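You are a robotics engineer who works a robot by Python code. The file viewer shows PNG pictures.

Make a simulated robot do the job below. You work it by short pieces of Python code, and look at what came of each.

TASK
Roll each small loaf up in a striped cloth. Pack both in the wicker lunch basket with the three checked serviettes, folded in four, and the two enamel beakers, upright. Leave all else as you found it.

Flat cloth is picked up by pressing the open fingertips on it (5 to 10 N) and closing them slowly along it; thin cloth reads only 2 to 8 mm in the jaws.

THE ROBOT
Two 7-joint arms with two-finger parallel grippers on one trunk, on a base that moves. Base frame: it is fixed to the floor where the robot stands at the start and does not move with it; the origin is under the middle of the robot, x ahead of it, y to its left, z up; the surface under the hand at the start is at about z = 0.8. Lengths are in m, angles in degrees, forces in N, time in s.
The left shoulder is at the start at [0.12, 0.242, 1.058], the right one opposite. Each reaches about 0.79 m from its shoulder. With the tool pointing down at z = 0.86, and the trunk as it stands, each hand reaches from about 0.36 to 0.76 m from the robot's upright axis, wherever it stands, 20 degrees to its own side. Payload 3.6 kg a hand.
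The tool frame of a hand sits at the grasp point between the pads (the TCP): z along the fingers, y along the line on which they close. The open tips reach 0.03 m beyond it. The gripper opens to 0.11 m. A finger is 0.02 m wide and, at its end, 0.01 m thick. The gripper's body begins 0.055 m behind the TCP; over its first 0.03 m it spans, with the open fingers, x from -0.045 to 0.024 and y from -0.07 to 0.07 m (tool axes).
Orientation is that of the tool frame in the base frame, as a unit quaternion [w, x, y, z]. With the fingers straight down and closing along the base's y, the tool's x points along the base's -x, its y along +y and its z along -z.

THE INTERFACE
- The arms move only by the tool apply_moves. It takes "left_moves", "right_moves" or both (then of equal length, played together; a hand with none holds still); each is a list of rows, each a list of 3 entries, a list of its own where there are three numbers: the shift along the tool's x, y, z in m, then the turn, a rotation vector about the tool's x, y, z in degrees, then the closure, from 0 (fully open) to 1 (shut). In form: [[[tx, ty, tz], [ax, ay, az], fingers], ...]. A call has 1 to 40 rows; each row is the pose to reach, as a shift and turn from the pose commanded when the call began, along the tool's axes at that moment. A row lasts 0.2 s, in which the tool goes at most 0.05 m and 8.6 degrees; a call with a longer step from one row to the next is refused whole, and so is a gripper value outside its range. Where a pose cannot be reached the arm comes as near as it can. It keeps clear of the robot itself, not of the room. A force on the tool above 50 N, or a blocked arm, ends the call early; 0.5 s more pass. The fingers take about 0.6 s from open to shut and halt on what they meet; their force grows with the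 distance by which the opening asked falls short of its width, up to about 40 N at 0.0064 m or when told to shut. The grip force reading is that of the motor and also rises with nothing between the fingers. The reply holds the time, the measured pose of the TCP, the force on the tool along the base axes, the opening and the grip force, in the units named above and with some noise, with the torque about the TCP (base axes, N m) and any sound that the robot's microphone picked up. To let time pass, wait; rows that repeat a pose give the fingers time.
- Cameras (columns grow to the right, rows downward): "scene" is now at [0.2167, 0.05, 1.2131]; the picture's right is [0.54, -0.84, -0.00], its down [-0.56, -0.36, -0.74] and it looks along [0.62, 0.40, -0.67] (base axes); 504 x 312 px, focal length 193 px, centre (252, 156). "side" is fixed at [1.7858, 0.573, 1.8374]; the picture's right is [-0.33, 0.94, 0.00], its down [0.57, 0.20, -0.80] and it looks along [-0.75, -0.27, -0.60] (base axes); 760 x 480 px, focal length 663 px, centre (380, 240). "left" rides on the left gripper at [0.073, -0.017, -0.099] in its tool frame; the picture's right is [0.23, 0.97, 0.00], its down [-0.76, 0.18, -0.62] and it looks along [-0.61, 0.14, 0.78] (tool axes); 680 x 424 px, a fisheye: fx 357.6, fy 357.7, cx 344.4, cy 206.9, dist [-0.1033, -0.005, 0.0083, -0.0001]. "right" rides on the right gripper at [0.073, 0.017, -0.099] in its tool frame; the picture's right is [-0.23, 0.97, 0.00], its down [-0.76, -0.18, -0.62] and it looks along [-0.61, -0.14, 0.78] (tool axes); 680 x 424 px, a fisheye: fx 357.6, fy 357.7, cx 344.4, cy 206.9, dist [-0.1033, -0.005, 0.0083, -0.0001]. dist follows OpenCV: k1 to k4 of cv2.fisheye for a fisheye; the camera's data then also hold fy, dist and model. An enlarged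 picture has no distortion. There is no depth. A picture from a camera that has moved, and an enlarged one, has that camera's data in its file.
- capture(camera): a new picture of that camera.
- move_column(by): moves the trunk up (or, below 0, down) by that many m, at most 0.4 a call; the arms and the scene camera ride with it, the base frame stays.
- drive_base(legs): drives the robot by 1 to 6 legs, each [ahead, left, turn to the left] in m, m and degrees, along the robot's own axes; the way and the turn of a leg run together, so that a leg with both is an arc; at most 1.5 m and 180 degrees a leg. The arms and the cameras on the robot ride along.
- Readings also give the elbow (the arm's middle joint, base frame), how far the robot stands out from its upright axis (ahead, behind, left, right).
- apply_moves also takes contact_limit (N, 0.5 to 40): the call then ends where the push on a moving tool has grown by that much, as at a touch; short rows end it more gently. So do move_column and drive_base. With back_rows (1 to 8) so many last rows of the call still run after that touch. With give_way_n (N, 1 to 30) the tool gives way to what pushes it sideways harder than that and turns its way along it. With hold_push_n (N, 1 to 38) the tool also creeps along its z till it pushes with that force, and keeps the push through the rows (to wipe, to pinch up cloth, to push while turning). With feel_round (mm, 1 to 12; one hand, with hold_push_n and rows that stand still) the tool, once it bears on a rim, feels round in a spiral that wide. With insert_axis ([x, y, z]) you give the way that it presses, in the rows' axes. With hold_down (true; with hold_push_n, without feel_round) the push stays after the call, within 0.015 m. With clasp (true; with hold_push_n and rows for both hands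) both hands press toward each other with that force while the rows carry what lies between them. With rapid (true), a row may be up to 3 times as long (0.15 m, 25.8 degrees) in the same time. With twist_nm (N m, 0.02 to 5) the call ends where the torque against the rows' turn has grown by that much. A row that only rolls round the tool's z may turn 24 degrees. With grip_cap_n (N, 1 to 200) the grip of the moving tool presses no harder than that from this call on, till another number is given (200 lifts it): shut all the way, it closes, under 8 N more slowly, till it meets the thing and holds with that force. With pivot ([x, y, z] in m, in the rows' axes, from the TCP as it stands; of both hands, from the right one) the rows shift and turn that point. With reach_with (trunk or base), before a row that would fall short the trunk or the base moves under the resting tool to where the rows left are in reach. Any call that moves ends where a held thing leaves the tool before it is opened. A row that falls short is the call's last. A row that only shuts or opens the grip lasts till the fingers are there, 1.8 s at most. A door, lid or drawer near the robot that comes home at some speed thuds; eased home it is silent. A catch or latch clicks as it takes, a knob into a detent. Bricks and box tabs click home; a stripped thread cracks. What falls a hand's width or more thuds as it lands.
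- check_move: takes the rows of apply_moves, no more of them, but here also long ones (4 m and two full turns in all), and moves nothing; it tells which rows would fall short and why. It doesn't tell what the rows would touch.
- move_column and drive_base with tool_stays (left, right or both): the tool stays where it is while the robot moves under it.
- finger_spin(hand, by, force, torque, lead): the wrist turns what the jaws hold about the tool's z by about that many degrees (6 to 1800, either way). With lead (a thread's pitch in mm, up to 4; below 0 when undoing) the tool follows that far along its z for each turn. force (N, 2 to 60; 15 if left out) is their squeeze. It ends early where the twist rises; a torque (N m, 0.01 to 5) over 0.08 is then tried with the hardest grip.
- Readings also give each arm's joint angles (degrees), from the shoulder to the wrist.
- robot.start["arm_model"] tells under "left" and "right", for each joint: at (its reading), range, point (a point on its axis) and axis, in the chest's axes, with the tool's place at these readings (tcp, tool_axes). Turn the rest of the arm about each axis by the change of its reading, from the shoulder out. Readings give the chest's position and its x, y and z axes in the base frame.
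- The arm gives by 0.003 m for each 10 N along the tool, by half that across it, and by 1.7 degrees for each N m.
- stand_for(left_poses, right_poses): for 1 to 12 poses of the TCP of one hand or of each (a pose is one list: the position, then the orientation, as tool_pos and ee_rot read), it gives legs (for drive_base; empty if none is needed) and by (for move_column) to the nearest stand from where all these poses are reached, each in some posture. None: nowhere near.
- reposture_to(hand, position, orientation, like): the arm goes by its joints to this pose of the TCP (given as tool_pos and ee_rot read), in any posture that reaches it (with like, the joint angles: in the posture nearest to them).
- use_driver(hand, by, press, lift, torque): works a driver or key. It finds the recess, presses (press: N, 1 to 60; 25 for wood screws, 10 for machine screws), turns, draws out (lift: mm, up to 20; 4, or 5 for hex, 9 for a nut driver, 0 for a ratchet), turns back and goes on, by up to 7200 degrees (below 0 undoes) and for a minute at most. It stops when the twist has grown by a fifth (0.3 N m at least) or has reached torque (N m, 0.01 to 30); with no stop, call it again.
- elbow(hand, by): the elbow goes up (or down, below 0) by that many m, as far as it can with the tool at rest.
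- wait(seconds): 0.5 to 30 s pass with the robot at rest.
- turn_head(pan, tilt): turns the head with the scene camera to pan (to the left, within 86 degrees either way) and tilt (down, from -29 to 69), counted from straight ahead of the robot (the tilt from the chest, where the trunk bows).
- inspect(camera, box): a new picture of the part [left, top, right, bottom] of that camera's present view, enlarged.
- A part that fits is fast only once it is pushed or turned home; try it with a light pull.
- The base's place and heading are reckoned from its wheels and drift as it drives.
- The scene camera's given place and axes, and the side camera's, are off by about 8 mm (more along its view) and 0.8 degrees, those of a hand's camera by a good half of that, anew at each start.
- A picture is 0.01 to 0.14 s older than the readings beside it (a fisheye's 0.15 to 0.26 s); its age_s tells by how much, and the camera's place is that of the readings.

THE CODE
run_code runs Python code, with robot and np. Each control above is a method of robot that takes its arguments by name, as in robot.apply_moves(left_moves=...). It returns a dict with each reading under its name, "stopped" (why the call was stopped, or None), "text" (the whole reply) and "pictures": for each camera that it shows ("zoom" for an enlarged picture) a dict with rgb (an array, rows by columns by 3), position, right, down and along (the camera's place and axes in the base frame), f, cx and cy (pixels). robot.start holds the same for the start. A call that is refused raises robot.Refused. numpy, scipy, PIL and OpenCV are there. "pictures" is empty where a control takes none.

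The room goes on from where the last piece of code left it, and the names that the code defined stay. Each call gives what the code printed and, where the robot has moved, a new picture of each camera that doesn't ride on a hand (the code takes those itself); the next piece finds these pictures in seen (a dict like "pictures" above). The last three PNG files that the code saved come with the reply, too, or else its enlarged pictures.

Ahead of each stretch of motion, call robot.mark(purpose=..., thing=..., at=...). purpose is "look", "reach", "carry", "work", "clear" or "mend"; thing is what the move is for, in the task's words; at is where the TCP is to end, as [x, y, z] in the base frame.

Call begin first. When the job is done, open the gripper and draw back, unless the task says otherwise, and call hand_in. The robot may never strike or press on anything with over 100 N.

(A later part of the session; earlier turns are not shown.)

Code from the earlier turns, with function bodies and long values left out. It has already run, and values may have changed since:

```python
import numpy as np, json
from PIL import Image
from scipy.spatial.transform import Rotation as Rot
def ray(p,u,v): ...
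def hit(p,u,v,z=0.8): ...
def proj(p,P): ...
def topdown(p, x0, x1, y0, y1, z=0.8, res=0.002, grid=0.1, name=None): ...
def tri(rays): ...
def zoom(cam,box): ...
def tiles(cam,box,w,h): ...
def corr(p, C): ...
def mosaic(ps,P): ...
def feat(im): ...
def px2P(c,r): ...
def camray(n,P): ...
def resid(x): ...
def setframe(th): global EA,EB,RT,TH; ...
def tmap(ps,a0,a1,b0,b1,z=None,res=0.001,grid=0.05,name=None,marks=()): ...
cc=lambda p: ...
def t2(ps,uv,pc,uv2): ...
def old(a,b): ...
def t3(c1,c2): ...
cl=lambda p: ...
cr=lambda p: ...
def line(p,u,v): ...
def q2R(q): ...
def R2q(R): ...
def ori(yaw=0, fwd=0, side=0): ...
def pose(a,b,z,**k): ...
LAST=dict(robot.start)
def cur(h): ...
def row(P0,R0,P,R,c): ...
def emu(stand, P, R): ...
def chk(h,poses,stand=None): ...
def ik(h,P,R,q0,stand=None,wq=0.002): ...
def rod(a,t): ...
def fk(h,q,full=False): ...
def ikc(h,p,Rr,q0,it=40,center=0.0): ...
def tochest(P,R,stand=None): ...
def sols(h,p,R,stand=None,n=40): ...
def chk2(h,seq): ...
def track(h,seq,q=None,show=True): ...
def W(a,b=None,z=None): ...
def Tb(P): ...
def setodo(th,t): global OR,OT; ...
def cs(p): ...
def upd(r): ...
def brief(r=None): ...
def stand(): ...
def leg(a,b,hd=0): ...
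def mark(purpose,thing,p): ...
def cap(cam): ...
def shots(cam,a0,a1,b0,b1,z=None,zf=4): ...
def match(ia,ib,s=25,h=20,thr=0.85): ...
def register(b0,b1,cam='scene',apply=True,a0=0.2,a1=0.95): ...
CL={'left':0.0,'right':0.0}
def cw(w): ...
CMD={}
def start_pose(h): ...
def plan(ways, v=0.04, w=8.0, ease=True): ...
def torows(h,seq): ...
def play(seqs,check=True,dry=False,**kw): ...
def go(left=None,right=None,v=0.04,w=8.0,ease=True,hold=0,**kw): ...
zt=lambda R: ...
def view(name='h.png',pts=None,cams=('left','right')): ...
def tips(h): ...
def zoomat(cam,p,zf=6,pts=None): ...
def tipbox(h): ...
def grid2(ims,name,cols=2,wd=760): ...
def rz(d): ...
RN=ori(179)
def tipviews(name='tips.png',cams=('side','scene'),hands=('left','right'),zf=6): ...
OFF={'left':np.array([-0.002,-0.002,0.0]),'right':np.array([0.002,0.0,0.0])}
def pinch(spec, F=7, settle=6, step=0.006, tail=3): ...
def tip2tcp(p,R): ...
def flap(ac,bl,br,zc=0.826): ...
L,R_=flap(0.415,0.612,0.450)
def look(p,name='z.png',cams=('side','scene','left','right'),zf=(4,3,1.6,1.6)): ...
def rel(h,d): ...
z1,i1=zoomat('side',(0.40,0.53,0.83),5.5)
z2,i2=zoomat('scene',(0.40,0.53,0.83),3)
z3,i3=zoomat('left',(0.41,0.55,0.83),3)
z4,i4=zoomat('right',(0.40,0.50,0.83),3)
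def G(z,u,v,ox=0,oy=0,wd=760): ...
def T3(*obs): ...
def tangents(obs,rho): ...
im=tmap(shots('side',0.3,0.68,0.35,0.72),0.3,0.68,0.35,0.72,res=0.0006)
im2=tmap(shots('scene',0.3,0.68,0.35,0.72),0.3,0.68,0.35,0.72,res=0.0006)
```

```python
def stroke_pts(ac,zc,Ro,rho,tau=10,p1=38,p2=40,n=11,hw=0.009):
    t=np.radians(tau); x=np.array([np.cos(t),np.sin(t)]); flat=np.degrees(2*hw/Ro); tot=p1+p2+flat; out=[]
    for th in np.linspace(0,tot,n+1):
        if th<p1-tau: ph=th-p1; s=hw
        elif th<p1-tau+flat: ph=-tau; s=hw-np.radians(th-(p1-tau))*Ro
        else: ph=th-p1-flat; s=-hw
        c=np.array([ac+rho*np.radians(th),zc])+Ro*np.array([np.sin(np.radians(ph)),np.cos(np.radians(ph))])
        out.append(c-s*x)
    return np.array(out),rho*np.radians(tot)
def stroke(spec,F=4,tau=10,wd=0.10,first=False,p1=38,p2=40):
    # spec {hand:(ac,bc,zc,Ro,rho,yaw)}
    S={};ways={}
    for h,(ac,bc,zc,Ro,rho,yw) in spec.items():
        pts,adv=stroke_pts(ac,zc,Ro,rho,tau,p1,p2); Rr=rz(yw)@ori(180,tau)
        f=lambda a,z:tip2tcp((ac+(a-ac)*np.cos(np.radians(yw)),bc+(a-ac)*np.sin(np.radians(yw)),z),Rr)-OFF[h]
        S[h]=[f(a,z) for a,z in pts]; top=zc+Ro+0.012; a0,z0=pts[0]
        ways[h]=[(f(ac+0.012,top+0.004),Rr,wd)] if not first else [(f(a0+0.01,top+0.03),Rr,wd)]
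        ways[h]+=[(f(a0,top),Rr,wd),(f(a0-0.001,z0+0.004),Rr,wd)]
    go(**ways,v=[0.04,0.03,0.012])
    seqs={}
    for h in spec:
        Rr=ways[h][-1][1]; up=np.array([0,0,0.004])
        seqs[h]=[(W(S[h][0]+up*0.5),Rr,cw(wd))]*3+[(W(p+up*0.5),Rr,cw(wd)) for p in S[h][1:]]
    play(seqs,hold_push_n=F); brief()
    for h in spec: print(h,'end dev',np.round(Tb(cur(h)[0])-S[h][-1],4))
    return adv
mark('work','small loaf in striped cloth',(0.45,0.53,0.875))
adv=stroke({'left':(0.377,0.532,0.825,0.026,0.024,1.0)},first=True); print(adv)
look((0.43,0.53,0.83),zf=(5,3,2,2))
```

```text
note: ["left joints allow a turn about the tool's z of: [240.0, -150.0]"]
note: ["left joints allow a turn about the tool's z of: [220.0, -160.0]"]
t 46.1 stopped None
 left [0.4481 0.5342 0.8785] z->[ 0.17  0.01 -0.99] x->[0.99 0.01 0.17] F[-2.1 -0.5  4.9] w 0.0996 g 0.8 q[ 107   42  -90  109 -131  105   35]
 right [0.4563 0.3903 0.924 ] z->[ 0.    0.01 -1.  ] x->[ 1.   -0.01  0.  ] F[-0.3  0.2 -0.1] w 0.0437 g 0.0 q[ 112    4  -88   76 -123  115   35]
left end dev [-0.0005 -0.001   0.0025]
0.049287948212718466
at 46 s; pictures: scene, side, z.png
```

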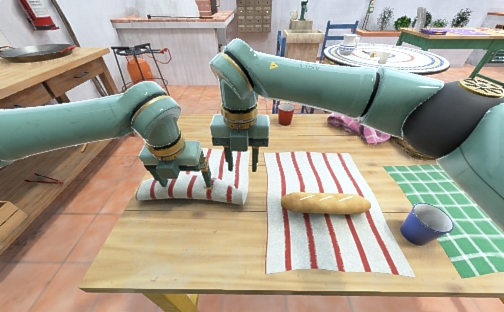

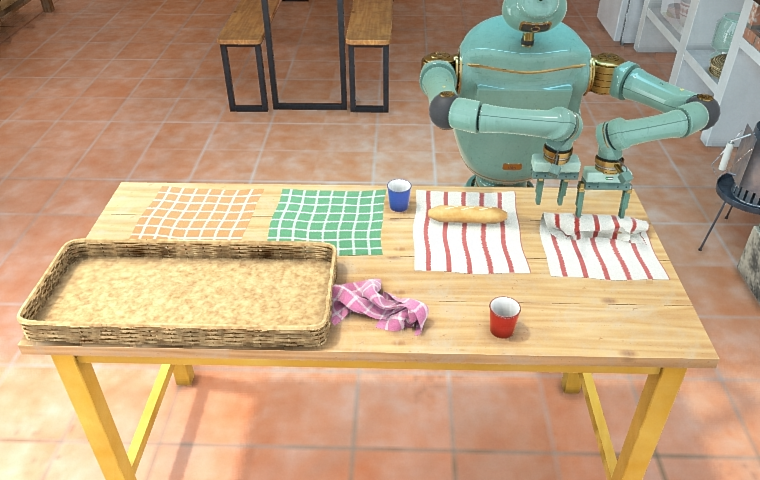

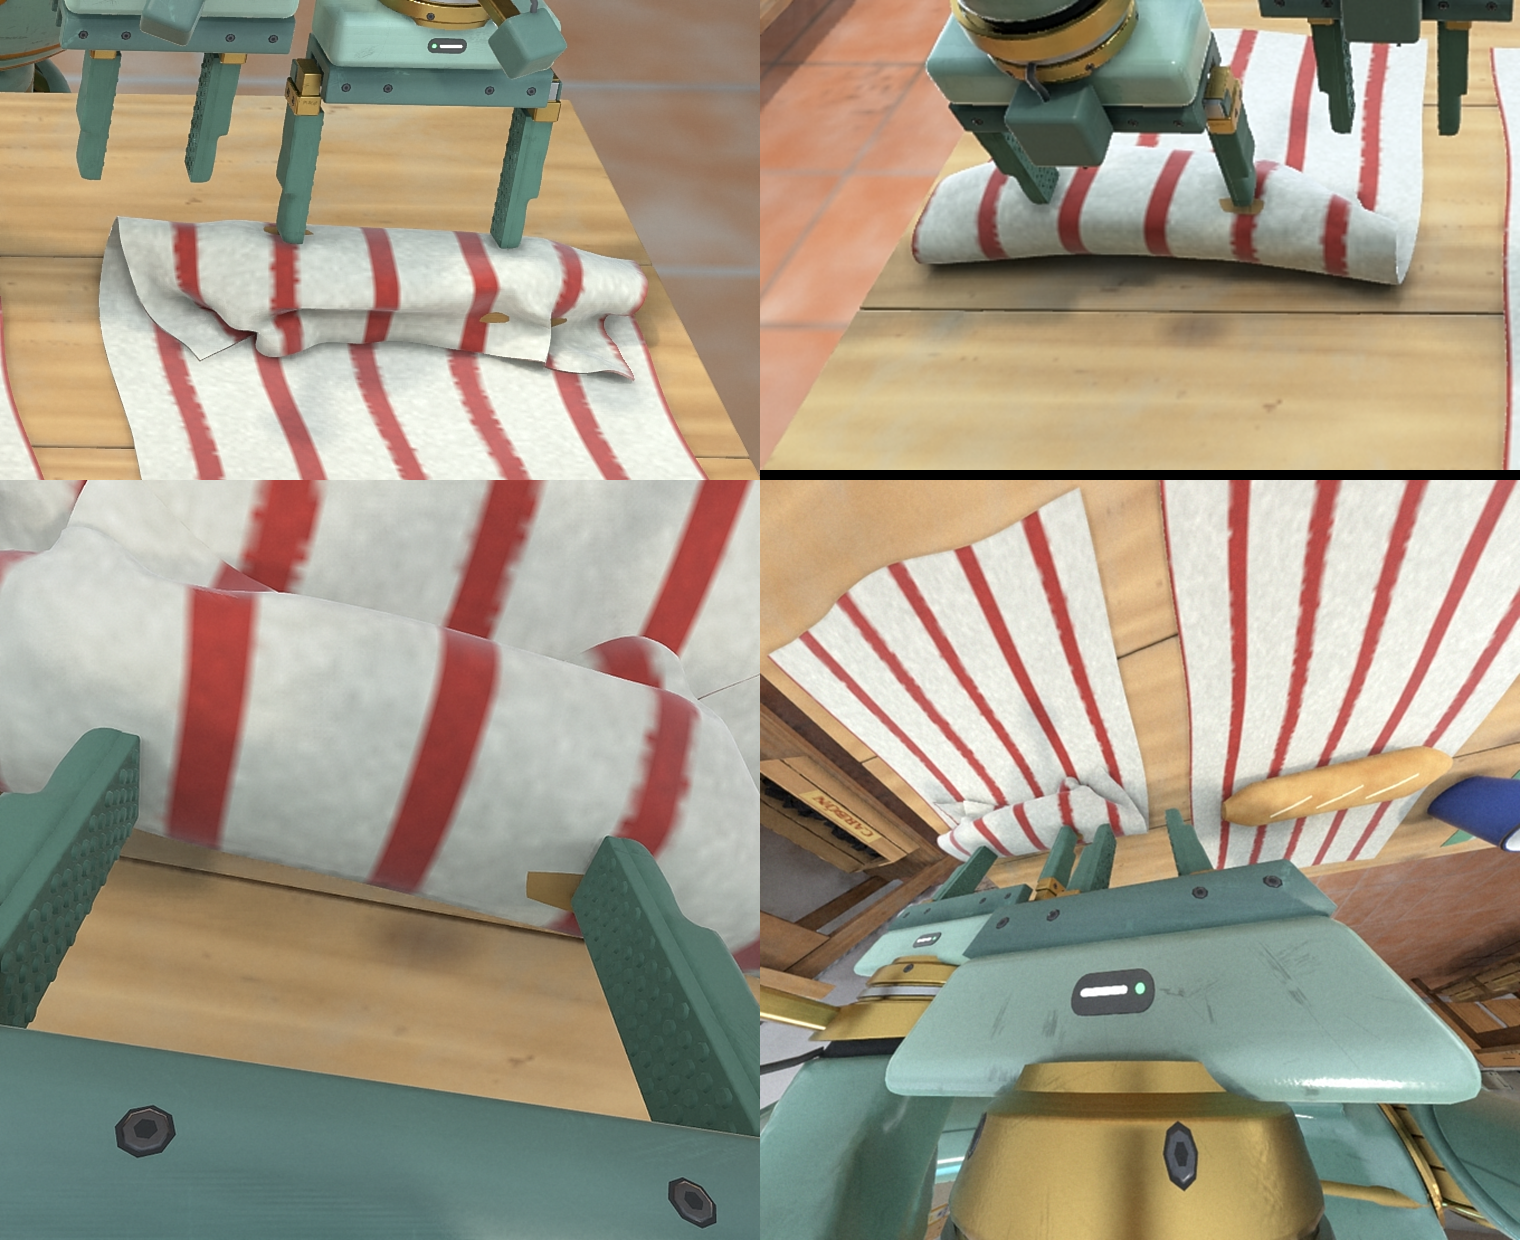

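```python
def maps(a0,a1,b0,b1,z=None,res=0.0006,cams=('side','scene'),name='m.png',marks=(),zf=4):
    ims=[tmap(shots(c,a0,a1,b0,b1,z,zf=zf if c in('side','scene') else 2),a0,a1,b0,b1,z=z,res=res,marks=marks) for c in cams]
    Image.fromarray(np.hstack(ims) if ims[0].shape[1]*len(ims)<=1700 else np.vstack(ims)).save(name)
maps(0.33,0.70,0.35,0.72)
z1,i1=zoomat('side',(0.45,0.53,0.83),6); z2,i2=zoomat('scene',(0.45,0.53,0.83),4); grid2([i1,i2],'z.png')
```

```text
at 46 s; pictures: m.png, z.png
```

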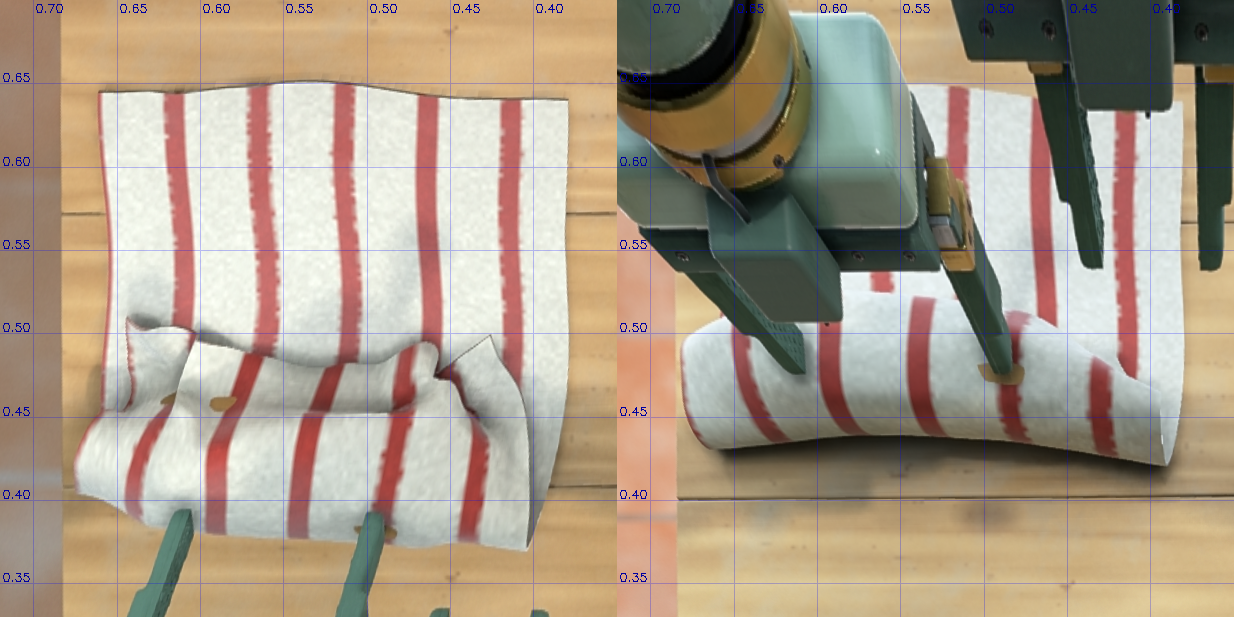

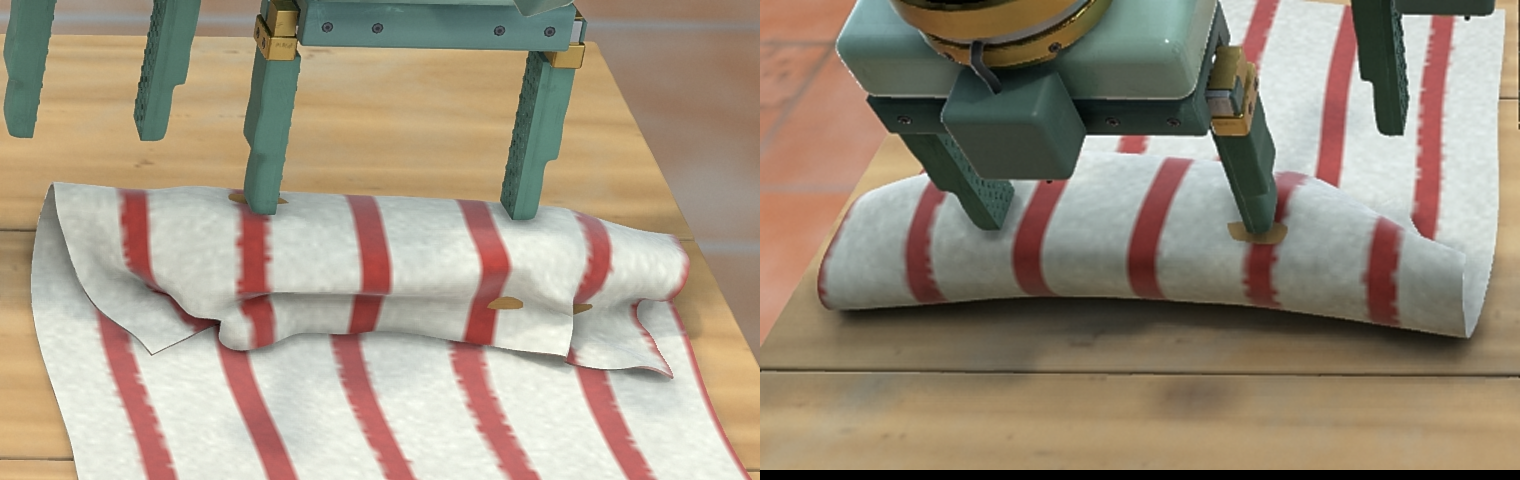

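```python
print(tangents([(G(z1,365,194),1),(G(z2,1140,297,760),-1),(G(z2,1165,156,760),1)],None), tangents([(G(z1,365,194),1),(G(z2,1140,297,760),-1)],0.025))
P0=Tb(cur('left')[0]); R0=cur('left')[1]; tip0=P0+0.03*zt(R0); print(tip0)
seq=[]; ac=0.451; Ro=0.026; rho=0.024
for i,ph in enumerate(np.linspace(-15,45,8)[1:]):
    f=(i+1)/7; tl=10-15*f; Rr=rz(1)@ori(180,tl); t=np.radians(tl)
    da=rho*np.radians(ph+15)+Ro*(np.sin(np.radians(ph))-np.sin(np.radians(-15)))+0.009*(np.cos(t)-np.cos(np.radians(10)))
    dz=Ro*(np.cos(np.radians(ph))-np.cos(np.radians(15)))+0.009*(np.sin(t)-np.sin(np.radians(10)))
    seq.append((W(tip2tcp(tip0+[da,0,dz],Rr)),Rr,CL['left']))
mark('work','small loaf in striped cloth',Tb(seq[-1][0]))
play({'left':seq},hold_push_n=4); brief(); print('dev',Tb(cur('left')[0])-Tb(seq[-1][0]))
maps(0.33,0.70,0.35,0.72)
z1,i1=zoomat('side',(0.48,0.53,0.83),6); z2,i2=zoomat('scene',(0.48,0.53,0.83),4); z3,i3=zoomat('left',(0.48,0.53,0.83),2); z4,i4=zoomat('right',(0.48,0.5,0.83),2.5); grid2([i1,i2,i3,i4],'z.png')
```

```text
[0.45735631 0.82705869 0.03002123] [0.45022192 0.8282292 ]
[0.45326088 0.53440279 0.84894712]
note: ["left joints allow a turn about the tool's z of: [190.0, -180.0]"]
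t 47.8 stopped None
 left [0.5048 0.5338 0.8802] z->[-0.09  0.01 -1.  ] x->[ 1.    0.02 -0.09] F[-3.6  0.3 12.2] w 0.0997 g 0.6 q[ 110   29  -94   79 -120  113   13]
 right [0.4558 0.3899 0.9242] z->[ 0.    0.01 -1.  ] x->[ 1.   -0.01  0.  ] F[-0.1 -0.1 -0.1] w 0.0437 g 0.1 q[ 112    4  -88   76 -123  115   35]
dev [-0.00142931 -0.00066231  0.01044357]
at 48 s; pictures: scene, side, m.png, z.png
```

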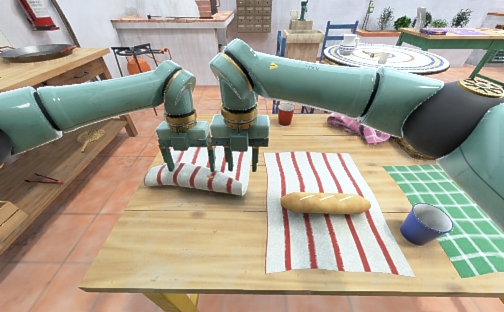

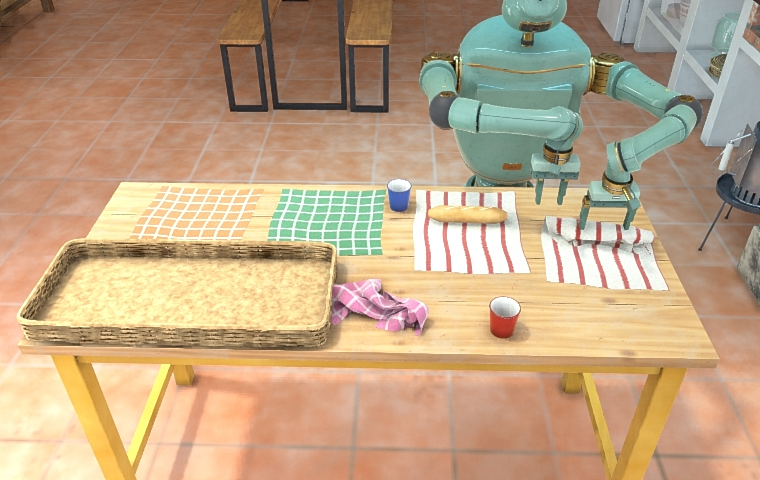

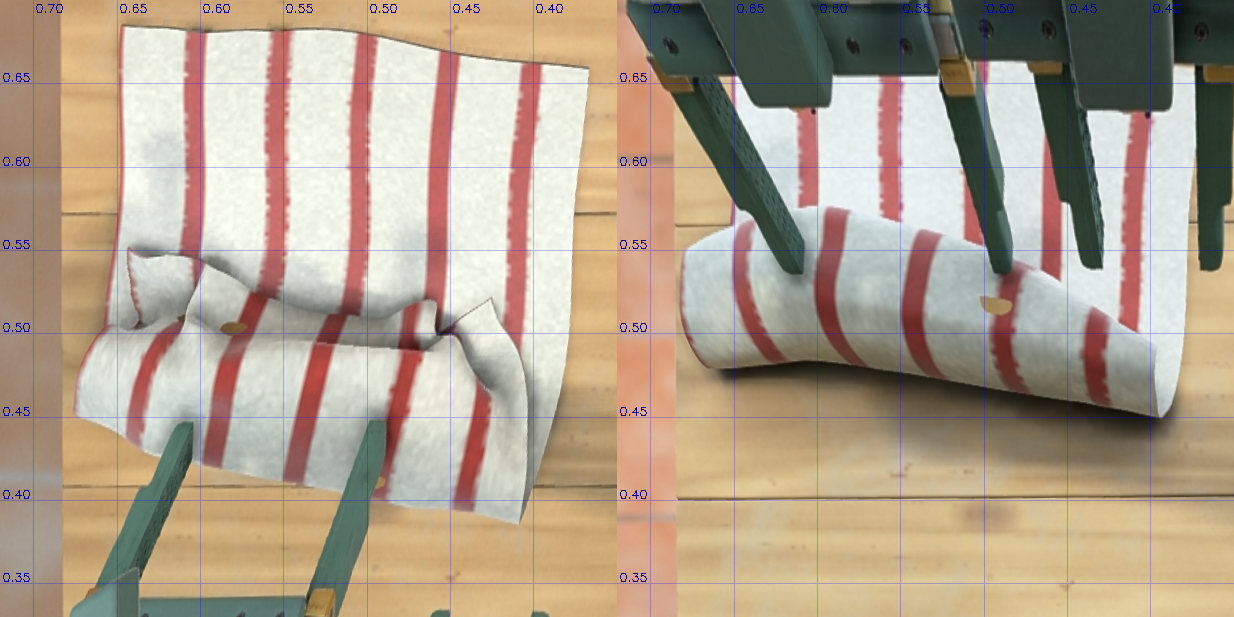

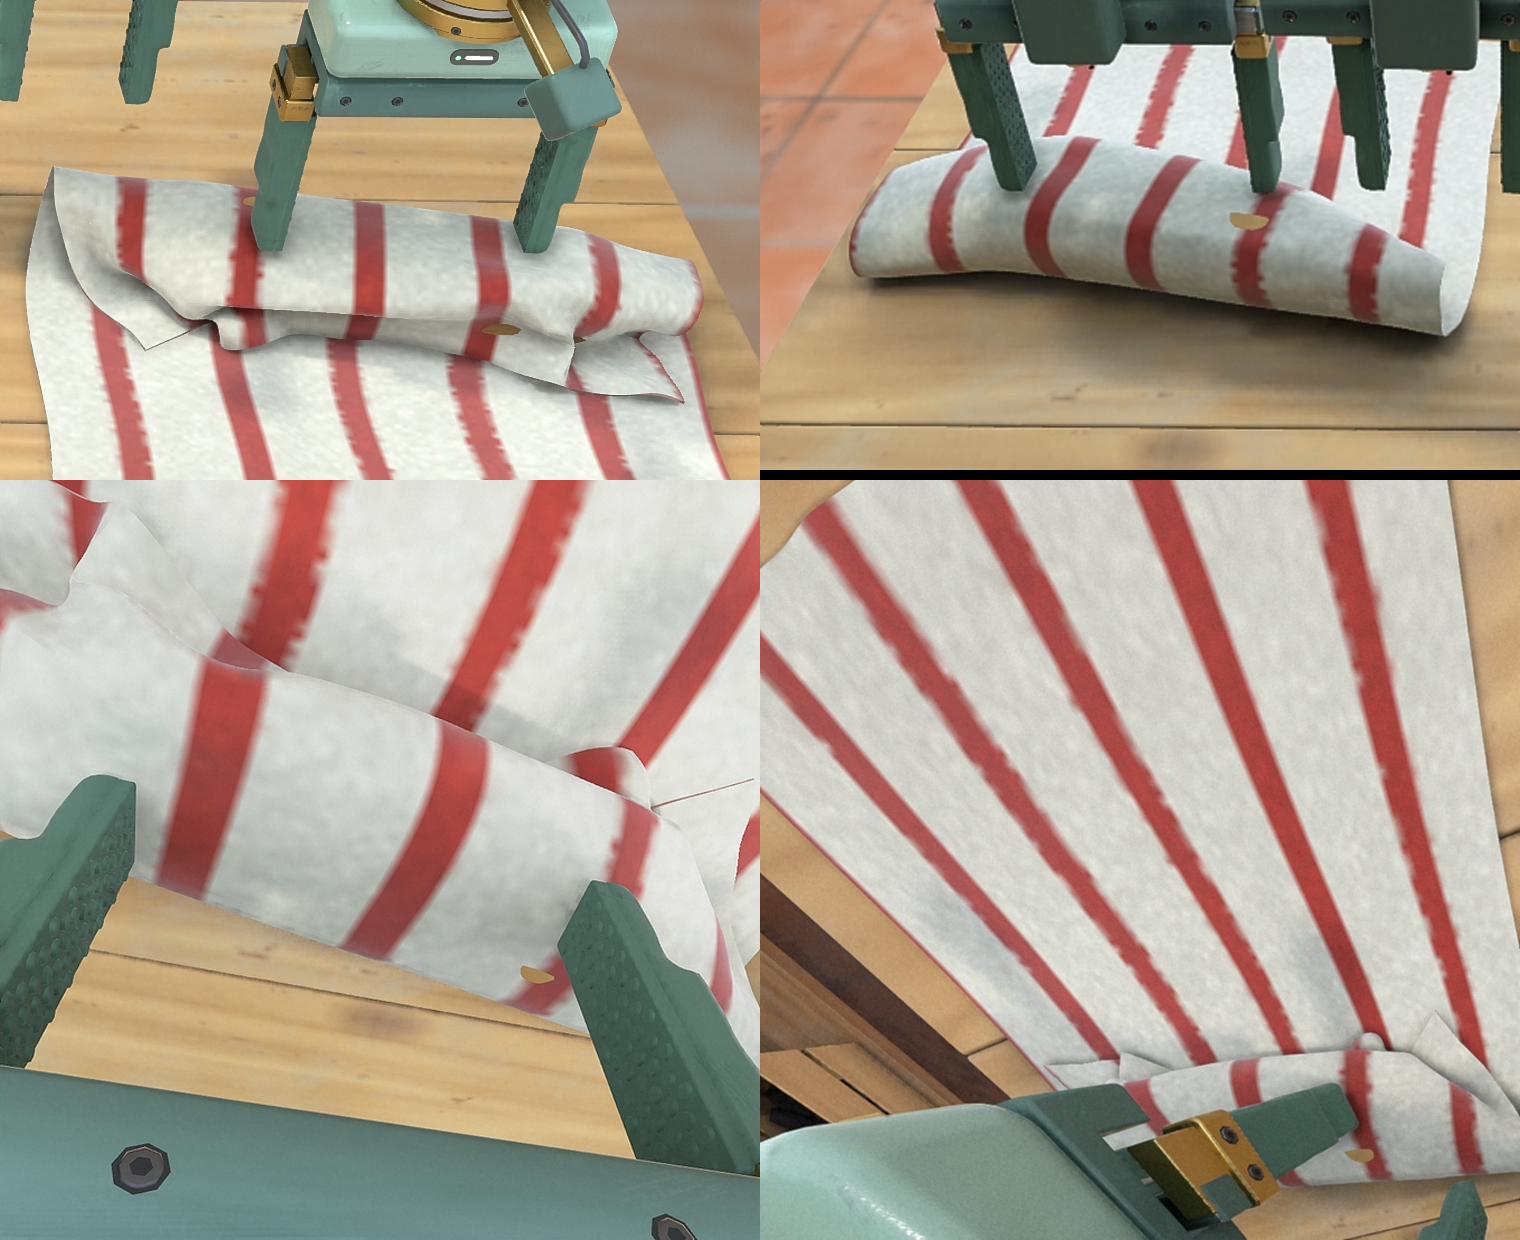

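```python
qL=np.array([0.285,0.300,0.839]);qR=np.array([0.281,0.098,0.839])
mark('reach','striped cloth',qR)
go(left=[(rel('left',(0,0,0.03)),None,None),((0.38,0.40,0.915),RN,0.06),(qL-OFF['left']+[0.004,0.006,0.035],RN,0.044),(qL-OFF['left'],RN,0.044)],
   right=[(rel('right',(-0.02,-0.04,0.0)),None,None),((0.33,0.18,0.92),RN,0.044),(qR-OFF['right']+[0.002,0.006,0.035],RN,0.044),(qR-OFF['right'],RN,0.044)],v=[0.025,0.045,0.04,0.02]); brief()
zz=tipviews(cams=('side','hand'))
maps(0.22,0.70,0.0,0.72,cams=('side',))
```

```text
note: ["left joints allow a turn about the tool's z of: [250.0, -120.0]", "right joints allow a turn about the tool's z of: [160.0, -220.0]"]
t 51.1 stopped None
 left [0.2865 0.3028 0.8378] z->[-0.   -0.02 -1.  ] x->[ 1.   -0.02 -0.  ] F[-0.3 -0.2  0. ] w 0.0452 g 0.0 q[  99    3  -90  110 -133  111   68]
 right [0.2793 0.098  0.8339] z->[ 0.    0.01 -1.  ] x->[ 1.   -0.02  0.  ] F[-0.2  0.2  0. ] w 0.0437 g 0.0 q[  99   71  -90  142 -131  105   40]
at 51 s; pictures: scene, side, tips.png, m.png
```

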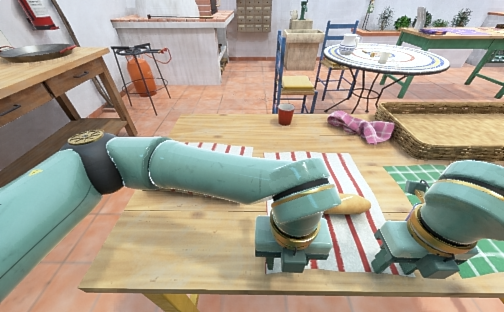

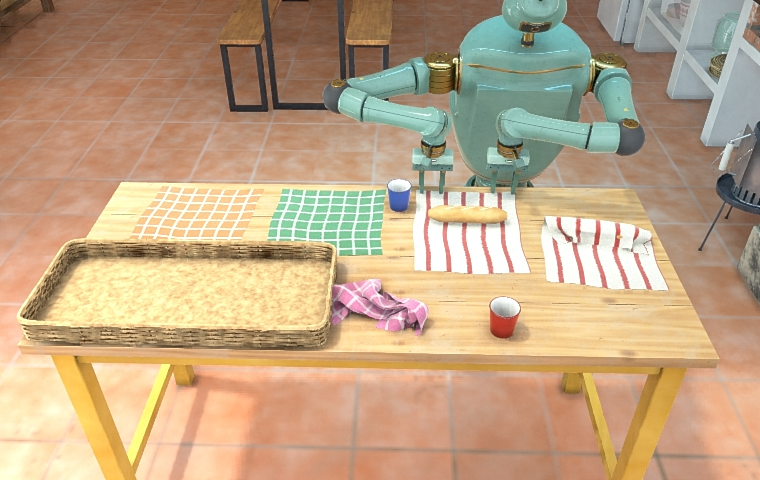

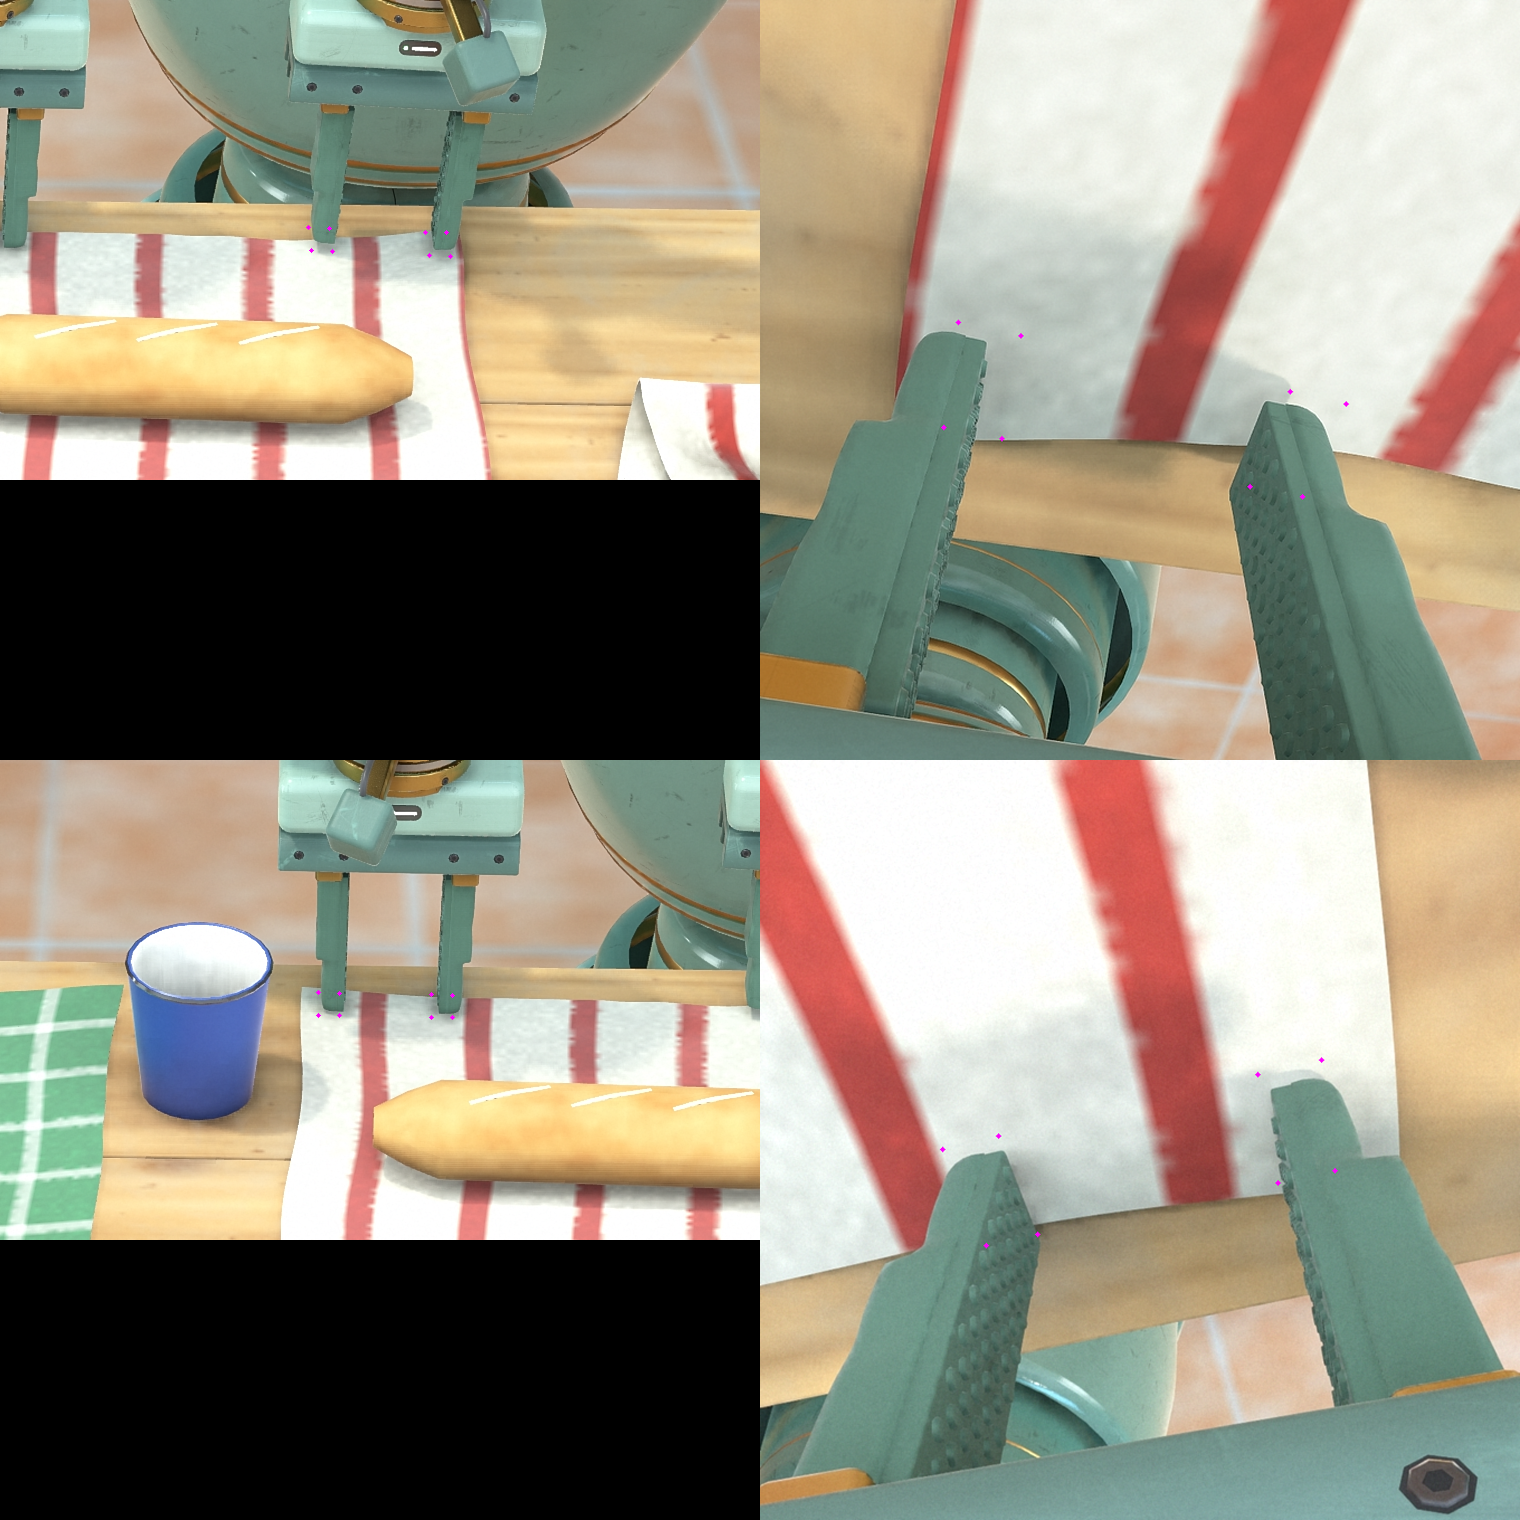

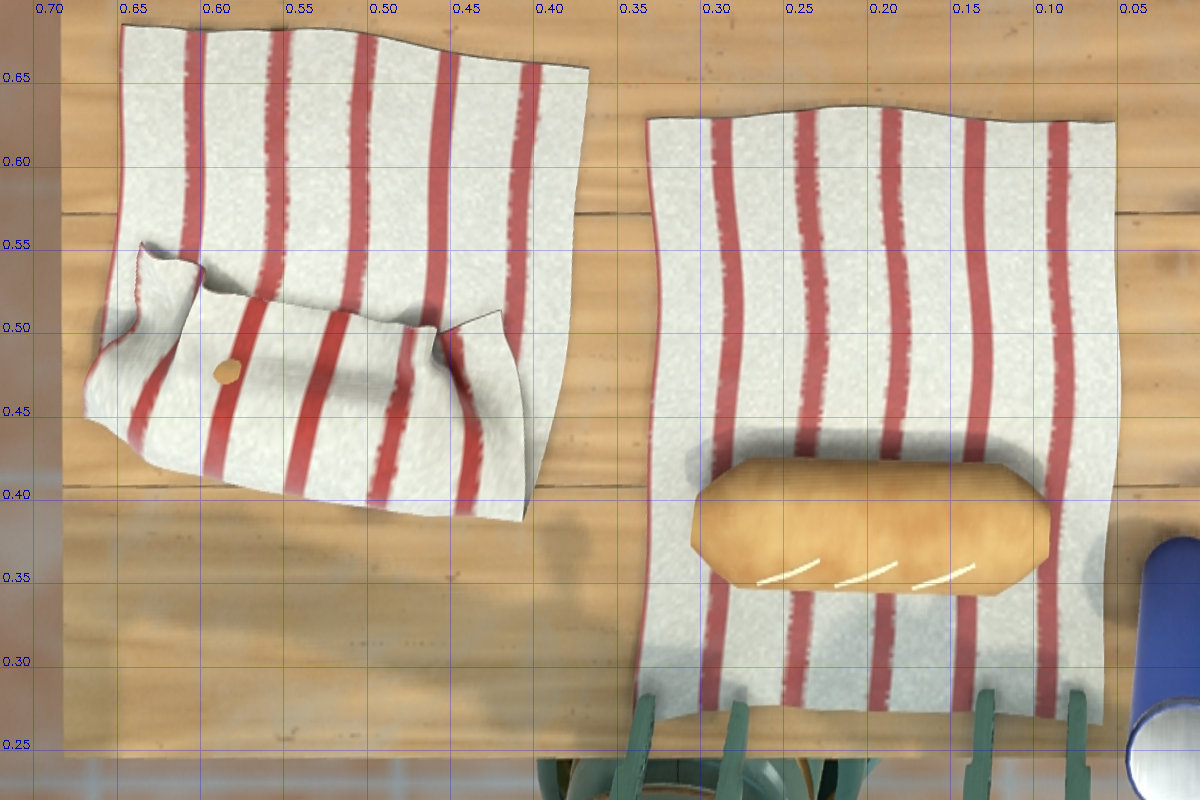

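```python
mark('work','striped cloth',(0.285,0.118,0.833))
r=pinch({'left':(rel('left',(0.005,-0.003,0)),(0,-0.018,0)),'right':(rel('right',(0.004,0.0,0)),(0,0.018,0))},settle=5); brief()
assert min(LAST['left_gripper_width'],LAST['right_gripper_width'])>0.004
OFF={'left':np.array([-0.003,0.001,0.001]),'right':np.array([0.001,0.001,0.001])}
def flap(ac,bl,br,zc=0.826):
    arc=[(-0.122,-0.004,0),(-0.102,0.03,0),(-0.064,0.06,-3),(-0.024,0.07,-7),(0.010,0.062,-12),(0.030,0.044,-16),(0.038,0.026,-19),(0.038,0.010,-20)]
    L=[];R_=[]
    for i,(da,dz,tl) in enumerate(arc):
        Rr=ori(179,tl); sp=min(1,i/2)*0.003
        L.append((tip2tcp((ac+da,bl+sp,zc+dz),Rr)-OFF['left'],Rr,None)); R_.append((tip2tcp((ac+da,br-sp,zc+dz),Rr)-OFF['right'],Rr,None))
    return L,R_
L,R_=flap(0.414,rel('left',OFF['left'])[1],rel('right',OFF['right'])[1])
mark('work','striped cloth',R_[-1][0])
go(left=L,right=R_,v=0.02,hold=1); brief()
look((0.43,0.195,0.83),cams=('side','scene'),zf=(5,3))
```

```text
note: ["left joints allow a turn about the tool's z of: [250.0, -120.0]", "right joints allow a turn about the tool's z of: [160.0, -230.0]"]
t 54.3 stopped None
 left [0.2912 0.2828 0.8323] z->[-0.   -0.02 -1.  ] x->[ 1.   -0.02 -0.  ] F[0.  1.8 6. ] w 0.0000 g 1.5 q[  99    0  -90  105 -133  110   68]
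 right [0.2834 0.1157 0.8329] z->[ 0.    0.01 -1.  ] x->[ 1.   -0.02  0.  ] F[ 0.2 -1.5  6.7] w 0.0086 g 26.5 q[  98   66  -90  141 -131  106   43]
Traceback (most recent call last):
  File "code32", line 4, in <module>
    assert min(LAST['left_gripper_width'],LAST['right_gripper_width'])>0.004
           ^^^^^^^^^^^^^^^^^^^^^^^^^^^^^^^^^^^^^^^^^^^^^^^^^^^^^^^^^^^^^^^^^
AssertionError
at 54 s; pictures: scene, side
```

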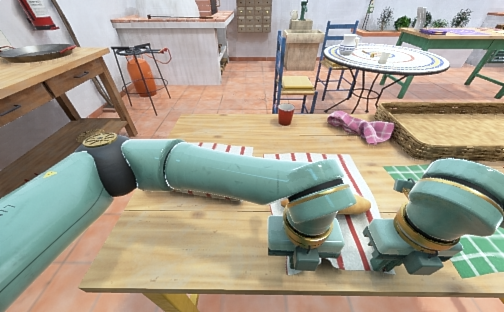

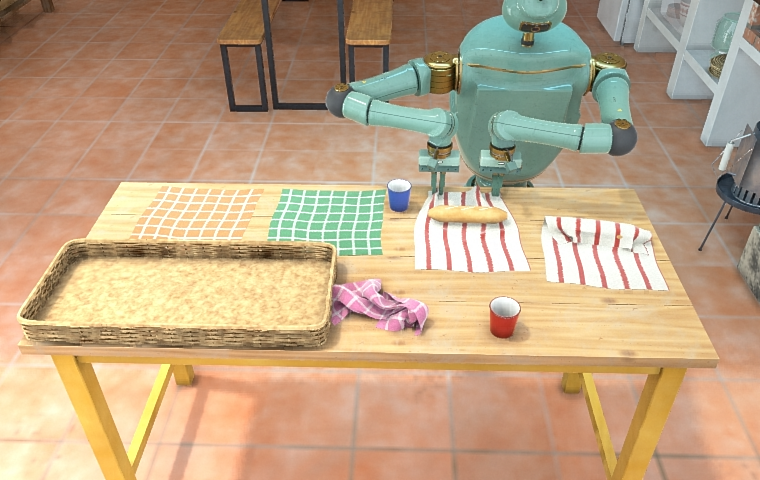

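```python
z1,i1=zoomat('side',(0.3,0.2,0.81),6); z2,i2=zoomat('left',(0.29,0.27,0.81),2.2); z3,i3=zoomat('scene',(0.28,0.24,0.81),5); z4,i4=zoomat('right',(0.29,0.2,0.81),2)
grid2([i1,i3,i2,i4],'z.png')
```

```text
at 54 s; pictures: z.png
```

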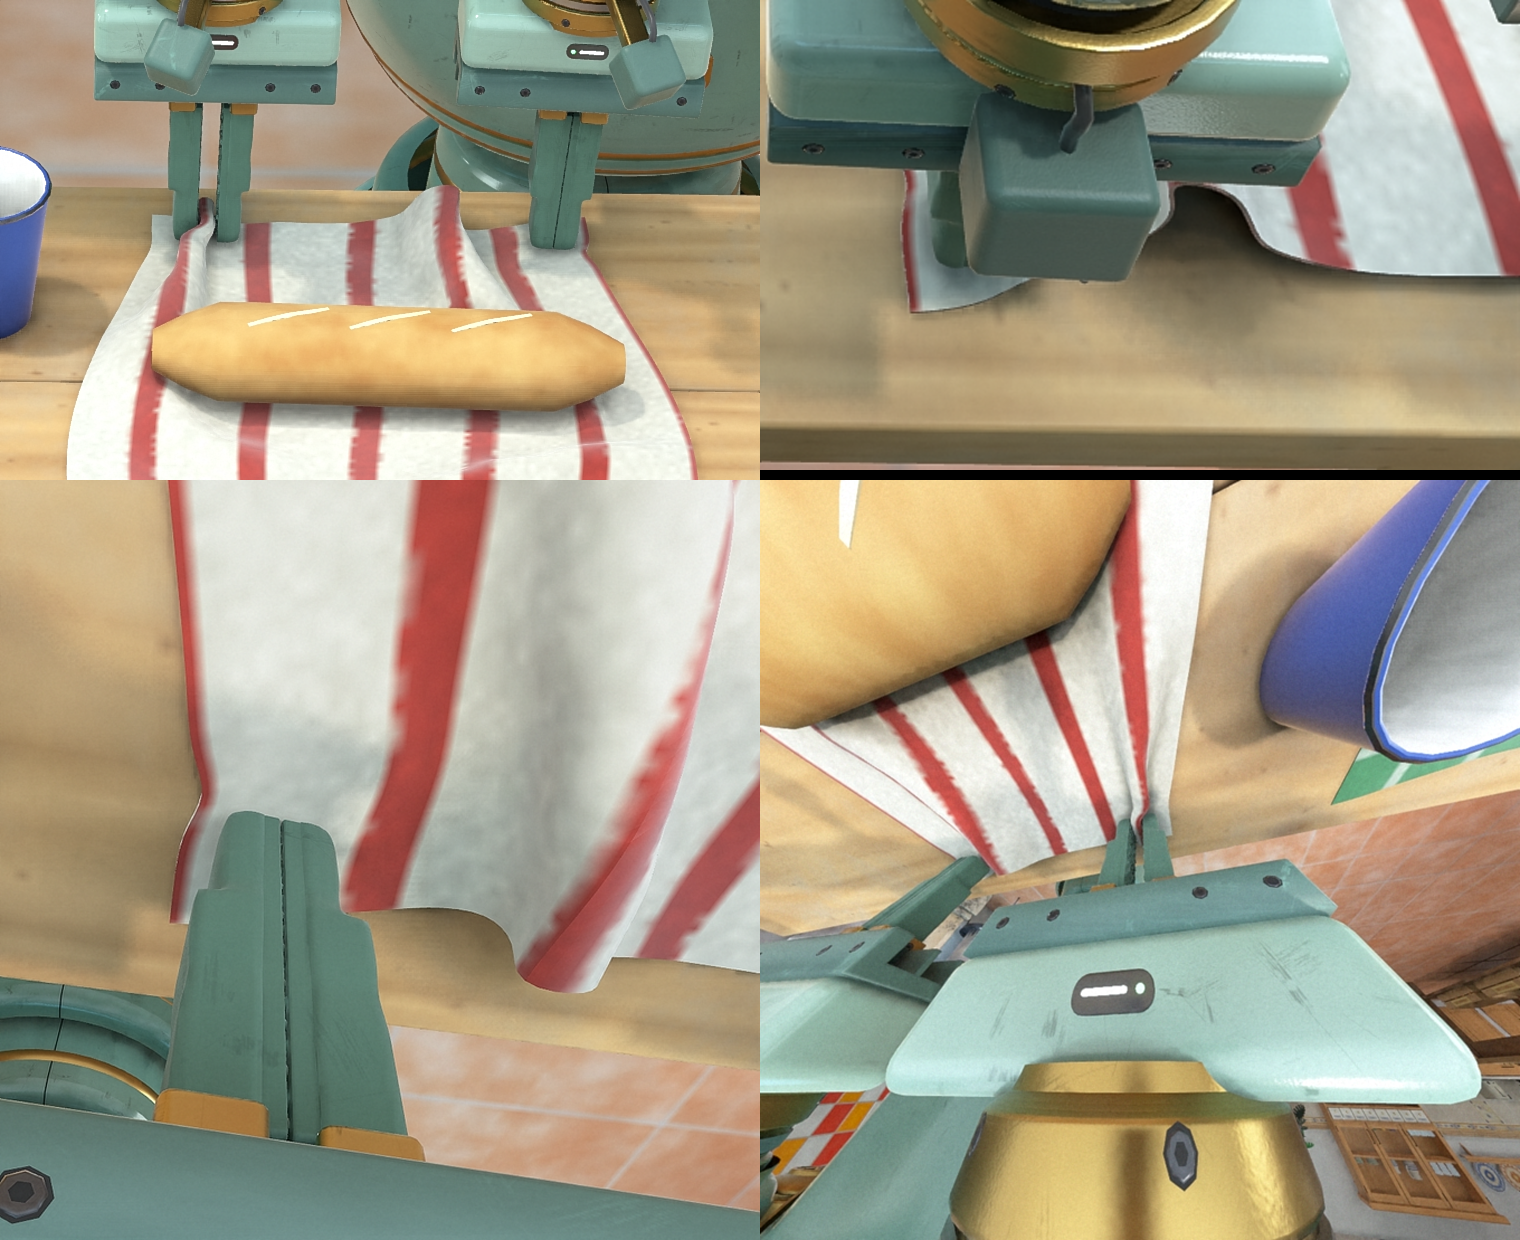

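```python
def tq(h): return RT.T@np.array(LAST[h+'_wrist_torque'])
def Ft(h): return RT.T@np.array(LAST[h+'_contact_force'])
print(tq('left'),Ft('left'),tq('right'),Ft('right'))
P0,R0=cur('left'); p0=Tb(P0)+[0,0,-0.0015]
mark('mend','striped cloth',p0+[0,0.018,0])
seq=[(W(p0+np.array([0,0.018,0])*f),R0,cw(0.044*f)) for f in np.linspace(0,1,5)[1:]]; seq+=[seq[-1]]*3
CMD['left']=(W(p0),R0)
play({'left':seq},hold_push_n=6); brief(); print(tq('left'),Ft('left'))
z1,i1=zoomat('side',(0.3,0.2,0.81),6); z2,i2=zoomat('left',(0.29,0.29,0.81),2.2); grid2([i1,i2],'z.png')
```

```text
[ 0.07053107 -0.04272432  0.        ] [0.02411251 1.77184045 6.        ] [-0.15217141  0.0156161  -0.01      ] [ 0.15998962 -1.51472879  6.7       ]
note: ["left joints allow a turn about the tool's z of: [250.0, -120.0]"]
t 55.9 stopped None
 left [0.2917 0.2993 0.8327] z->[ 0.01 -0.02 -1.  ] x->[ 1.   -0.02  0.01] F[-0.6 -1.7  6.3] w 0.0438 g 0.1 q[  99    3  -90  108 -133  110   68]
 right [0.2834 0.1156 0.8329] z->[ 0.    0.01 -1.  ] x->[ 1.   -0.02  0.  ] F[ 0.2 -1.2  6.6] w 0.0086 g 26.6 q[  98   66  -90  141 -131  106   43]
[ 0.17718405 -0.00241125  0.02      ] [-0.62689425 -1.69026732  6.3       ]
at 56 s; pictures: scene, side, z.png
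```

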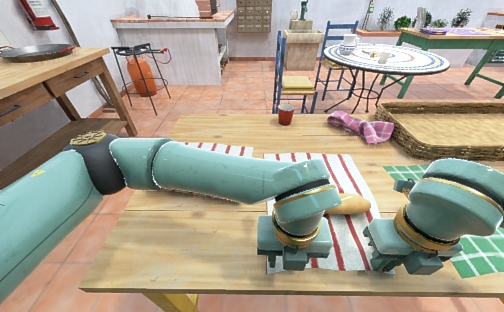

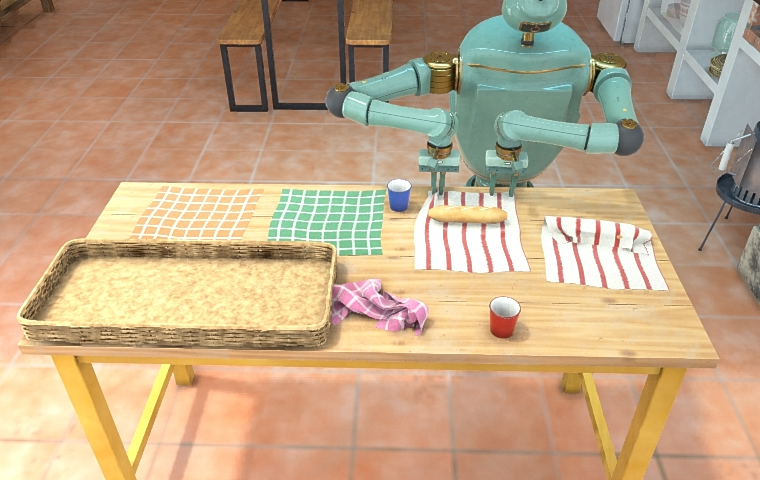

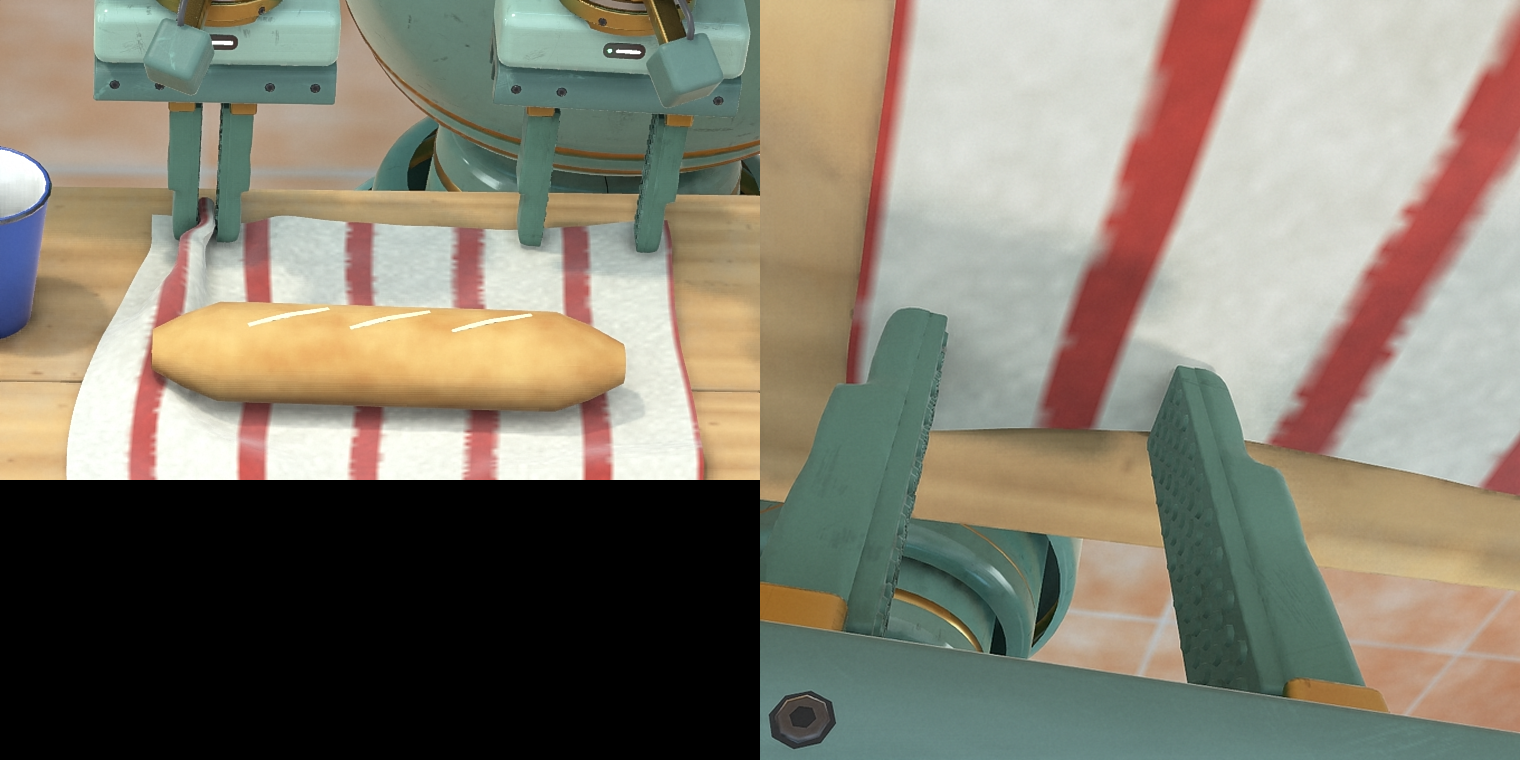

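```python
def cop(h):
    # centre of pressure along the closing line (tool y), from wrist torque
    P,R=cur(h); F=np.array(LAST[h+'_contact_force']); T=np.array(LAST[h+'_wrist_torque'])-np.cross(0.03*R[:,2],F)
    n=np.cross(R[:,1],[0,0,1.]); n/=np.linalg.norm(n)
    return float(T@n/max(F[2],0.5))
def level(angs,F=8):
    # tilt so that the finger at tool +y rises by ang degrees
    seqs={}
    for h,ang in angs.items():
        P,R=start_pose(h); n=np.cross(R[:,1],[0,0,1.]); n/=np.linalg.norm(n)
        tip=P+0.03*R[:,2]; R2=Rot.from_rotvec(n*np.radians(ang)).as_matrix()@R
        seqs[h]=[(tip-0.03*R2[:,2],R2,CL[h])]*4
    play(seqs,hold_push_n=F); print({h:(round(cop(h),4),np.round(Ft(h),1),np.round(zt(cur(h)[1]),3)) for h in angs})
print(cop('left'), RT.T@cur('left')[1][:,1])
level({'left':-2.5})
```

```text
-0.03682014368927743 [-0.02497656 -0.99950384  0.01918965]
note: ["left joints allow a turn about the tool's z of: [250.0, -120.0]"]
{'left': (0.0269, array([-0.3, -0.3,  7.6]), array([ 0.006,  0.013, -1.   ]))}
at 57 s; pictures: scene, side
```

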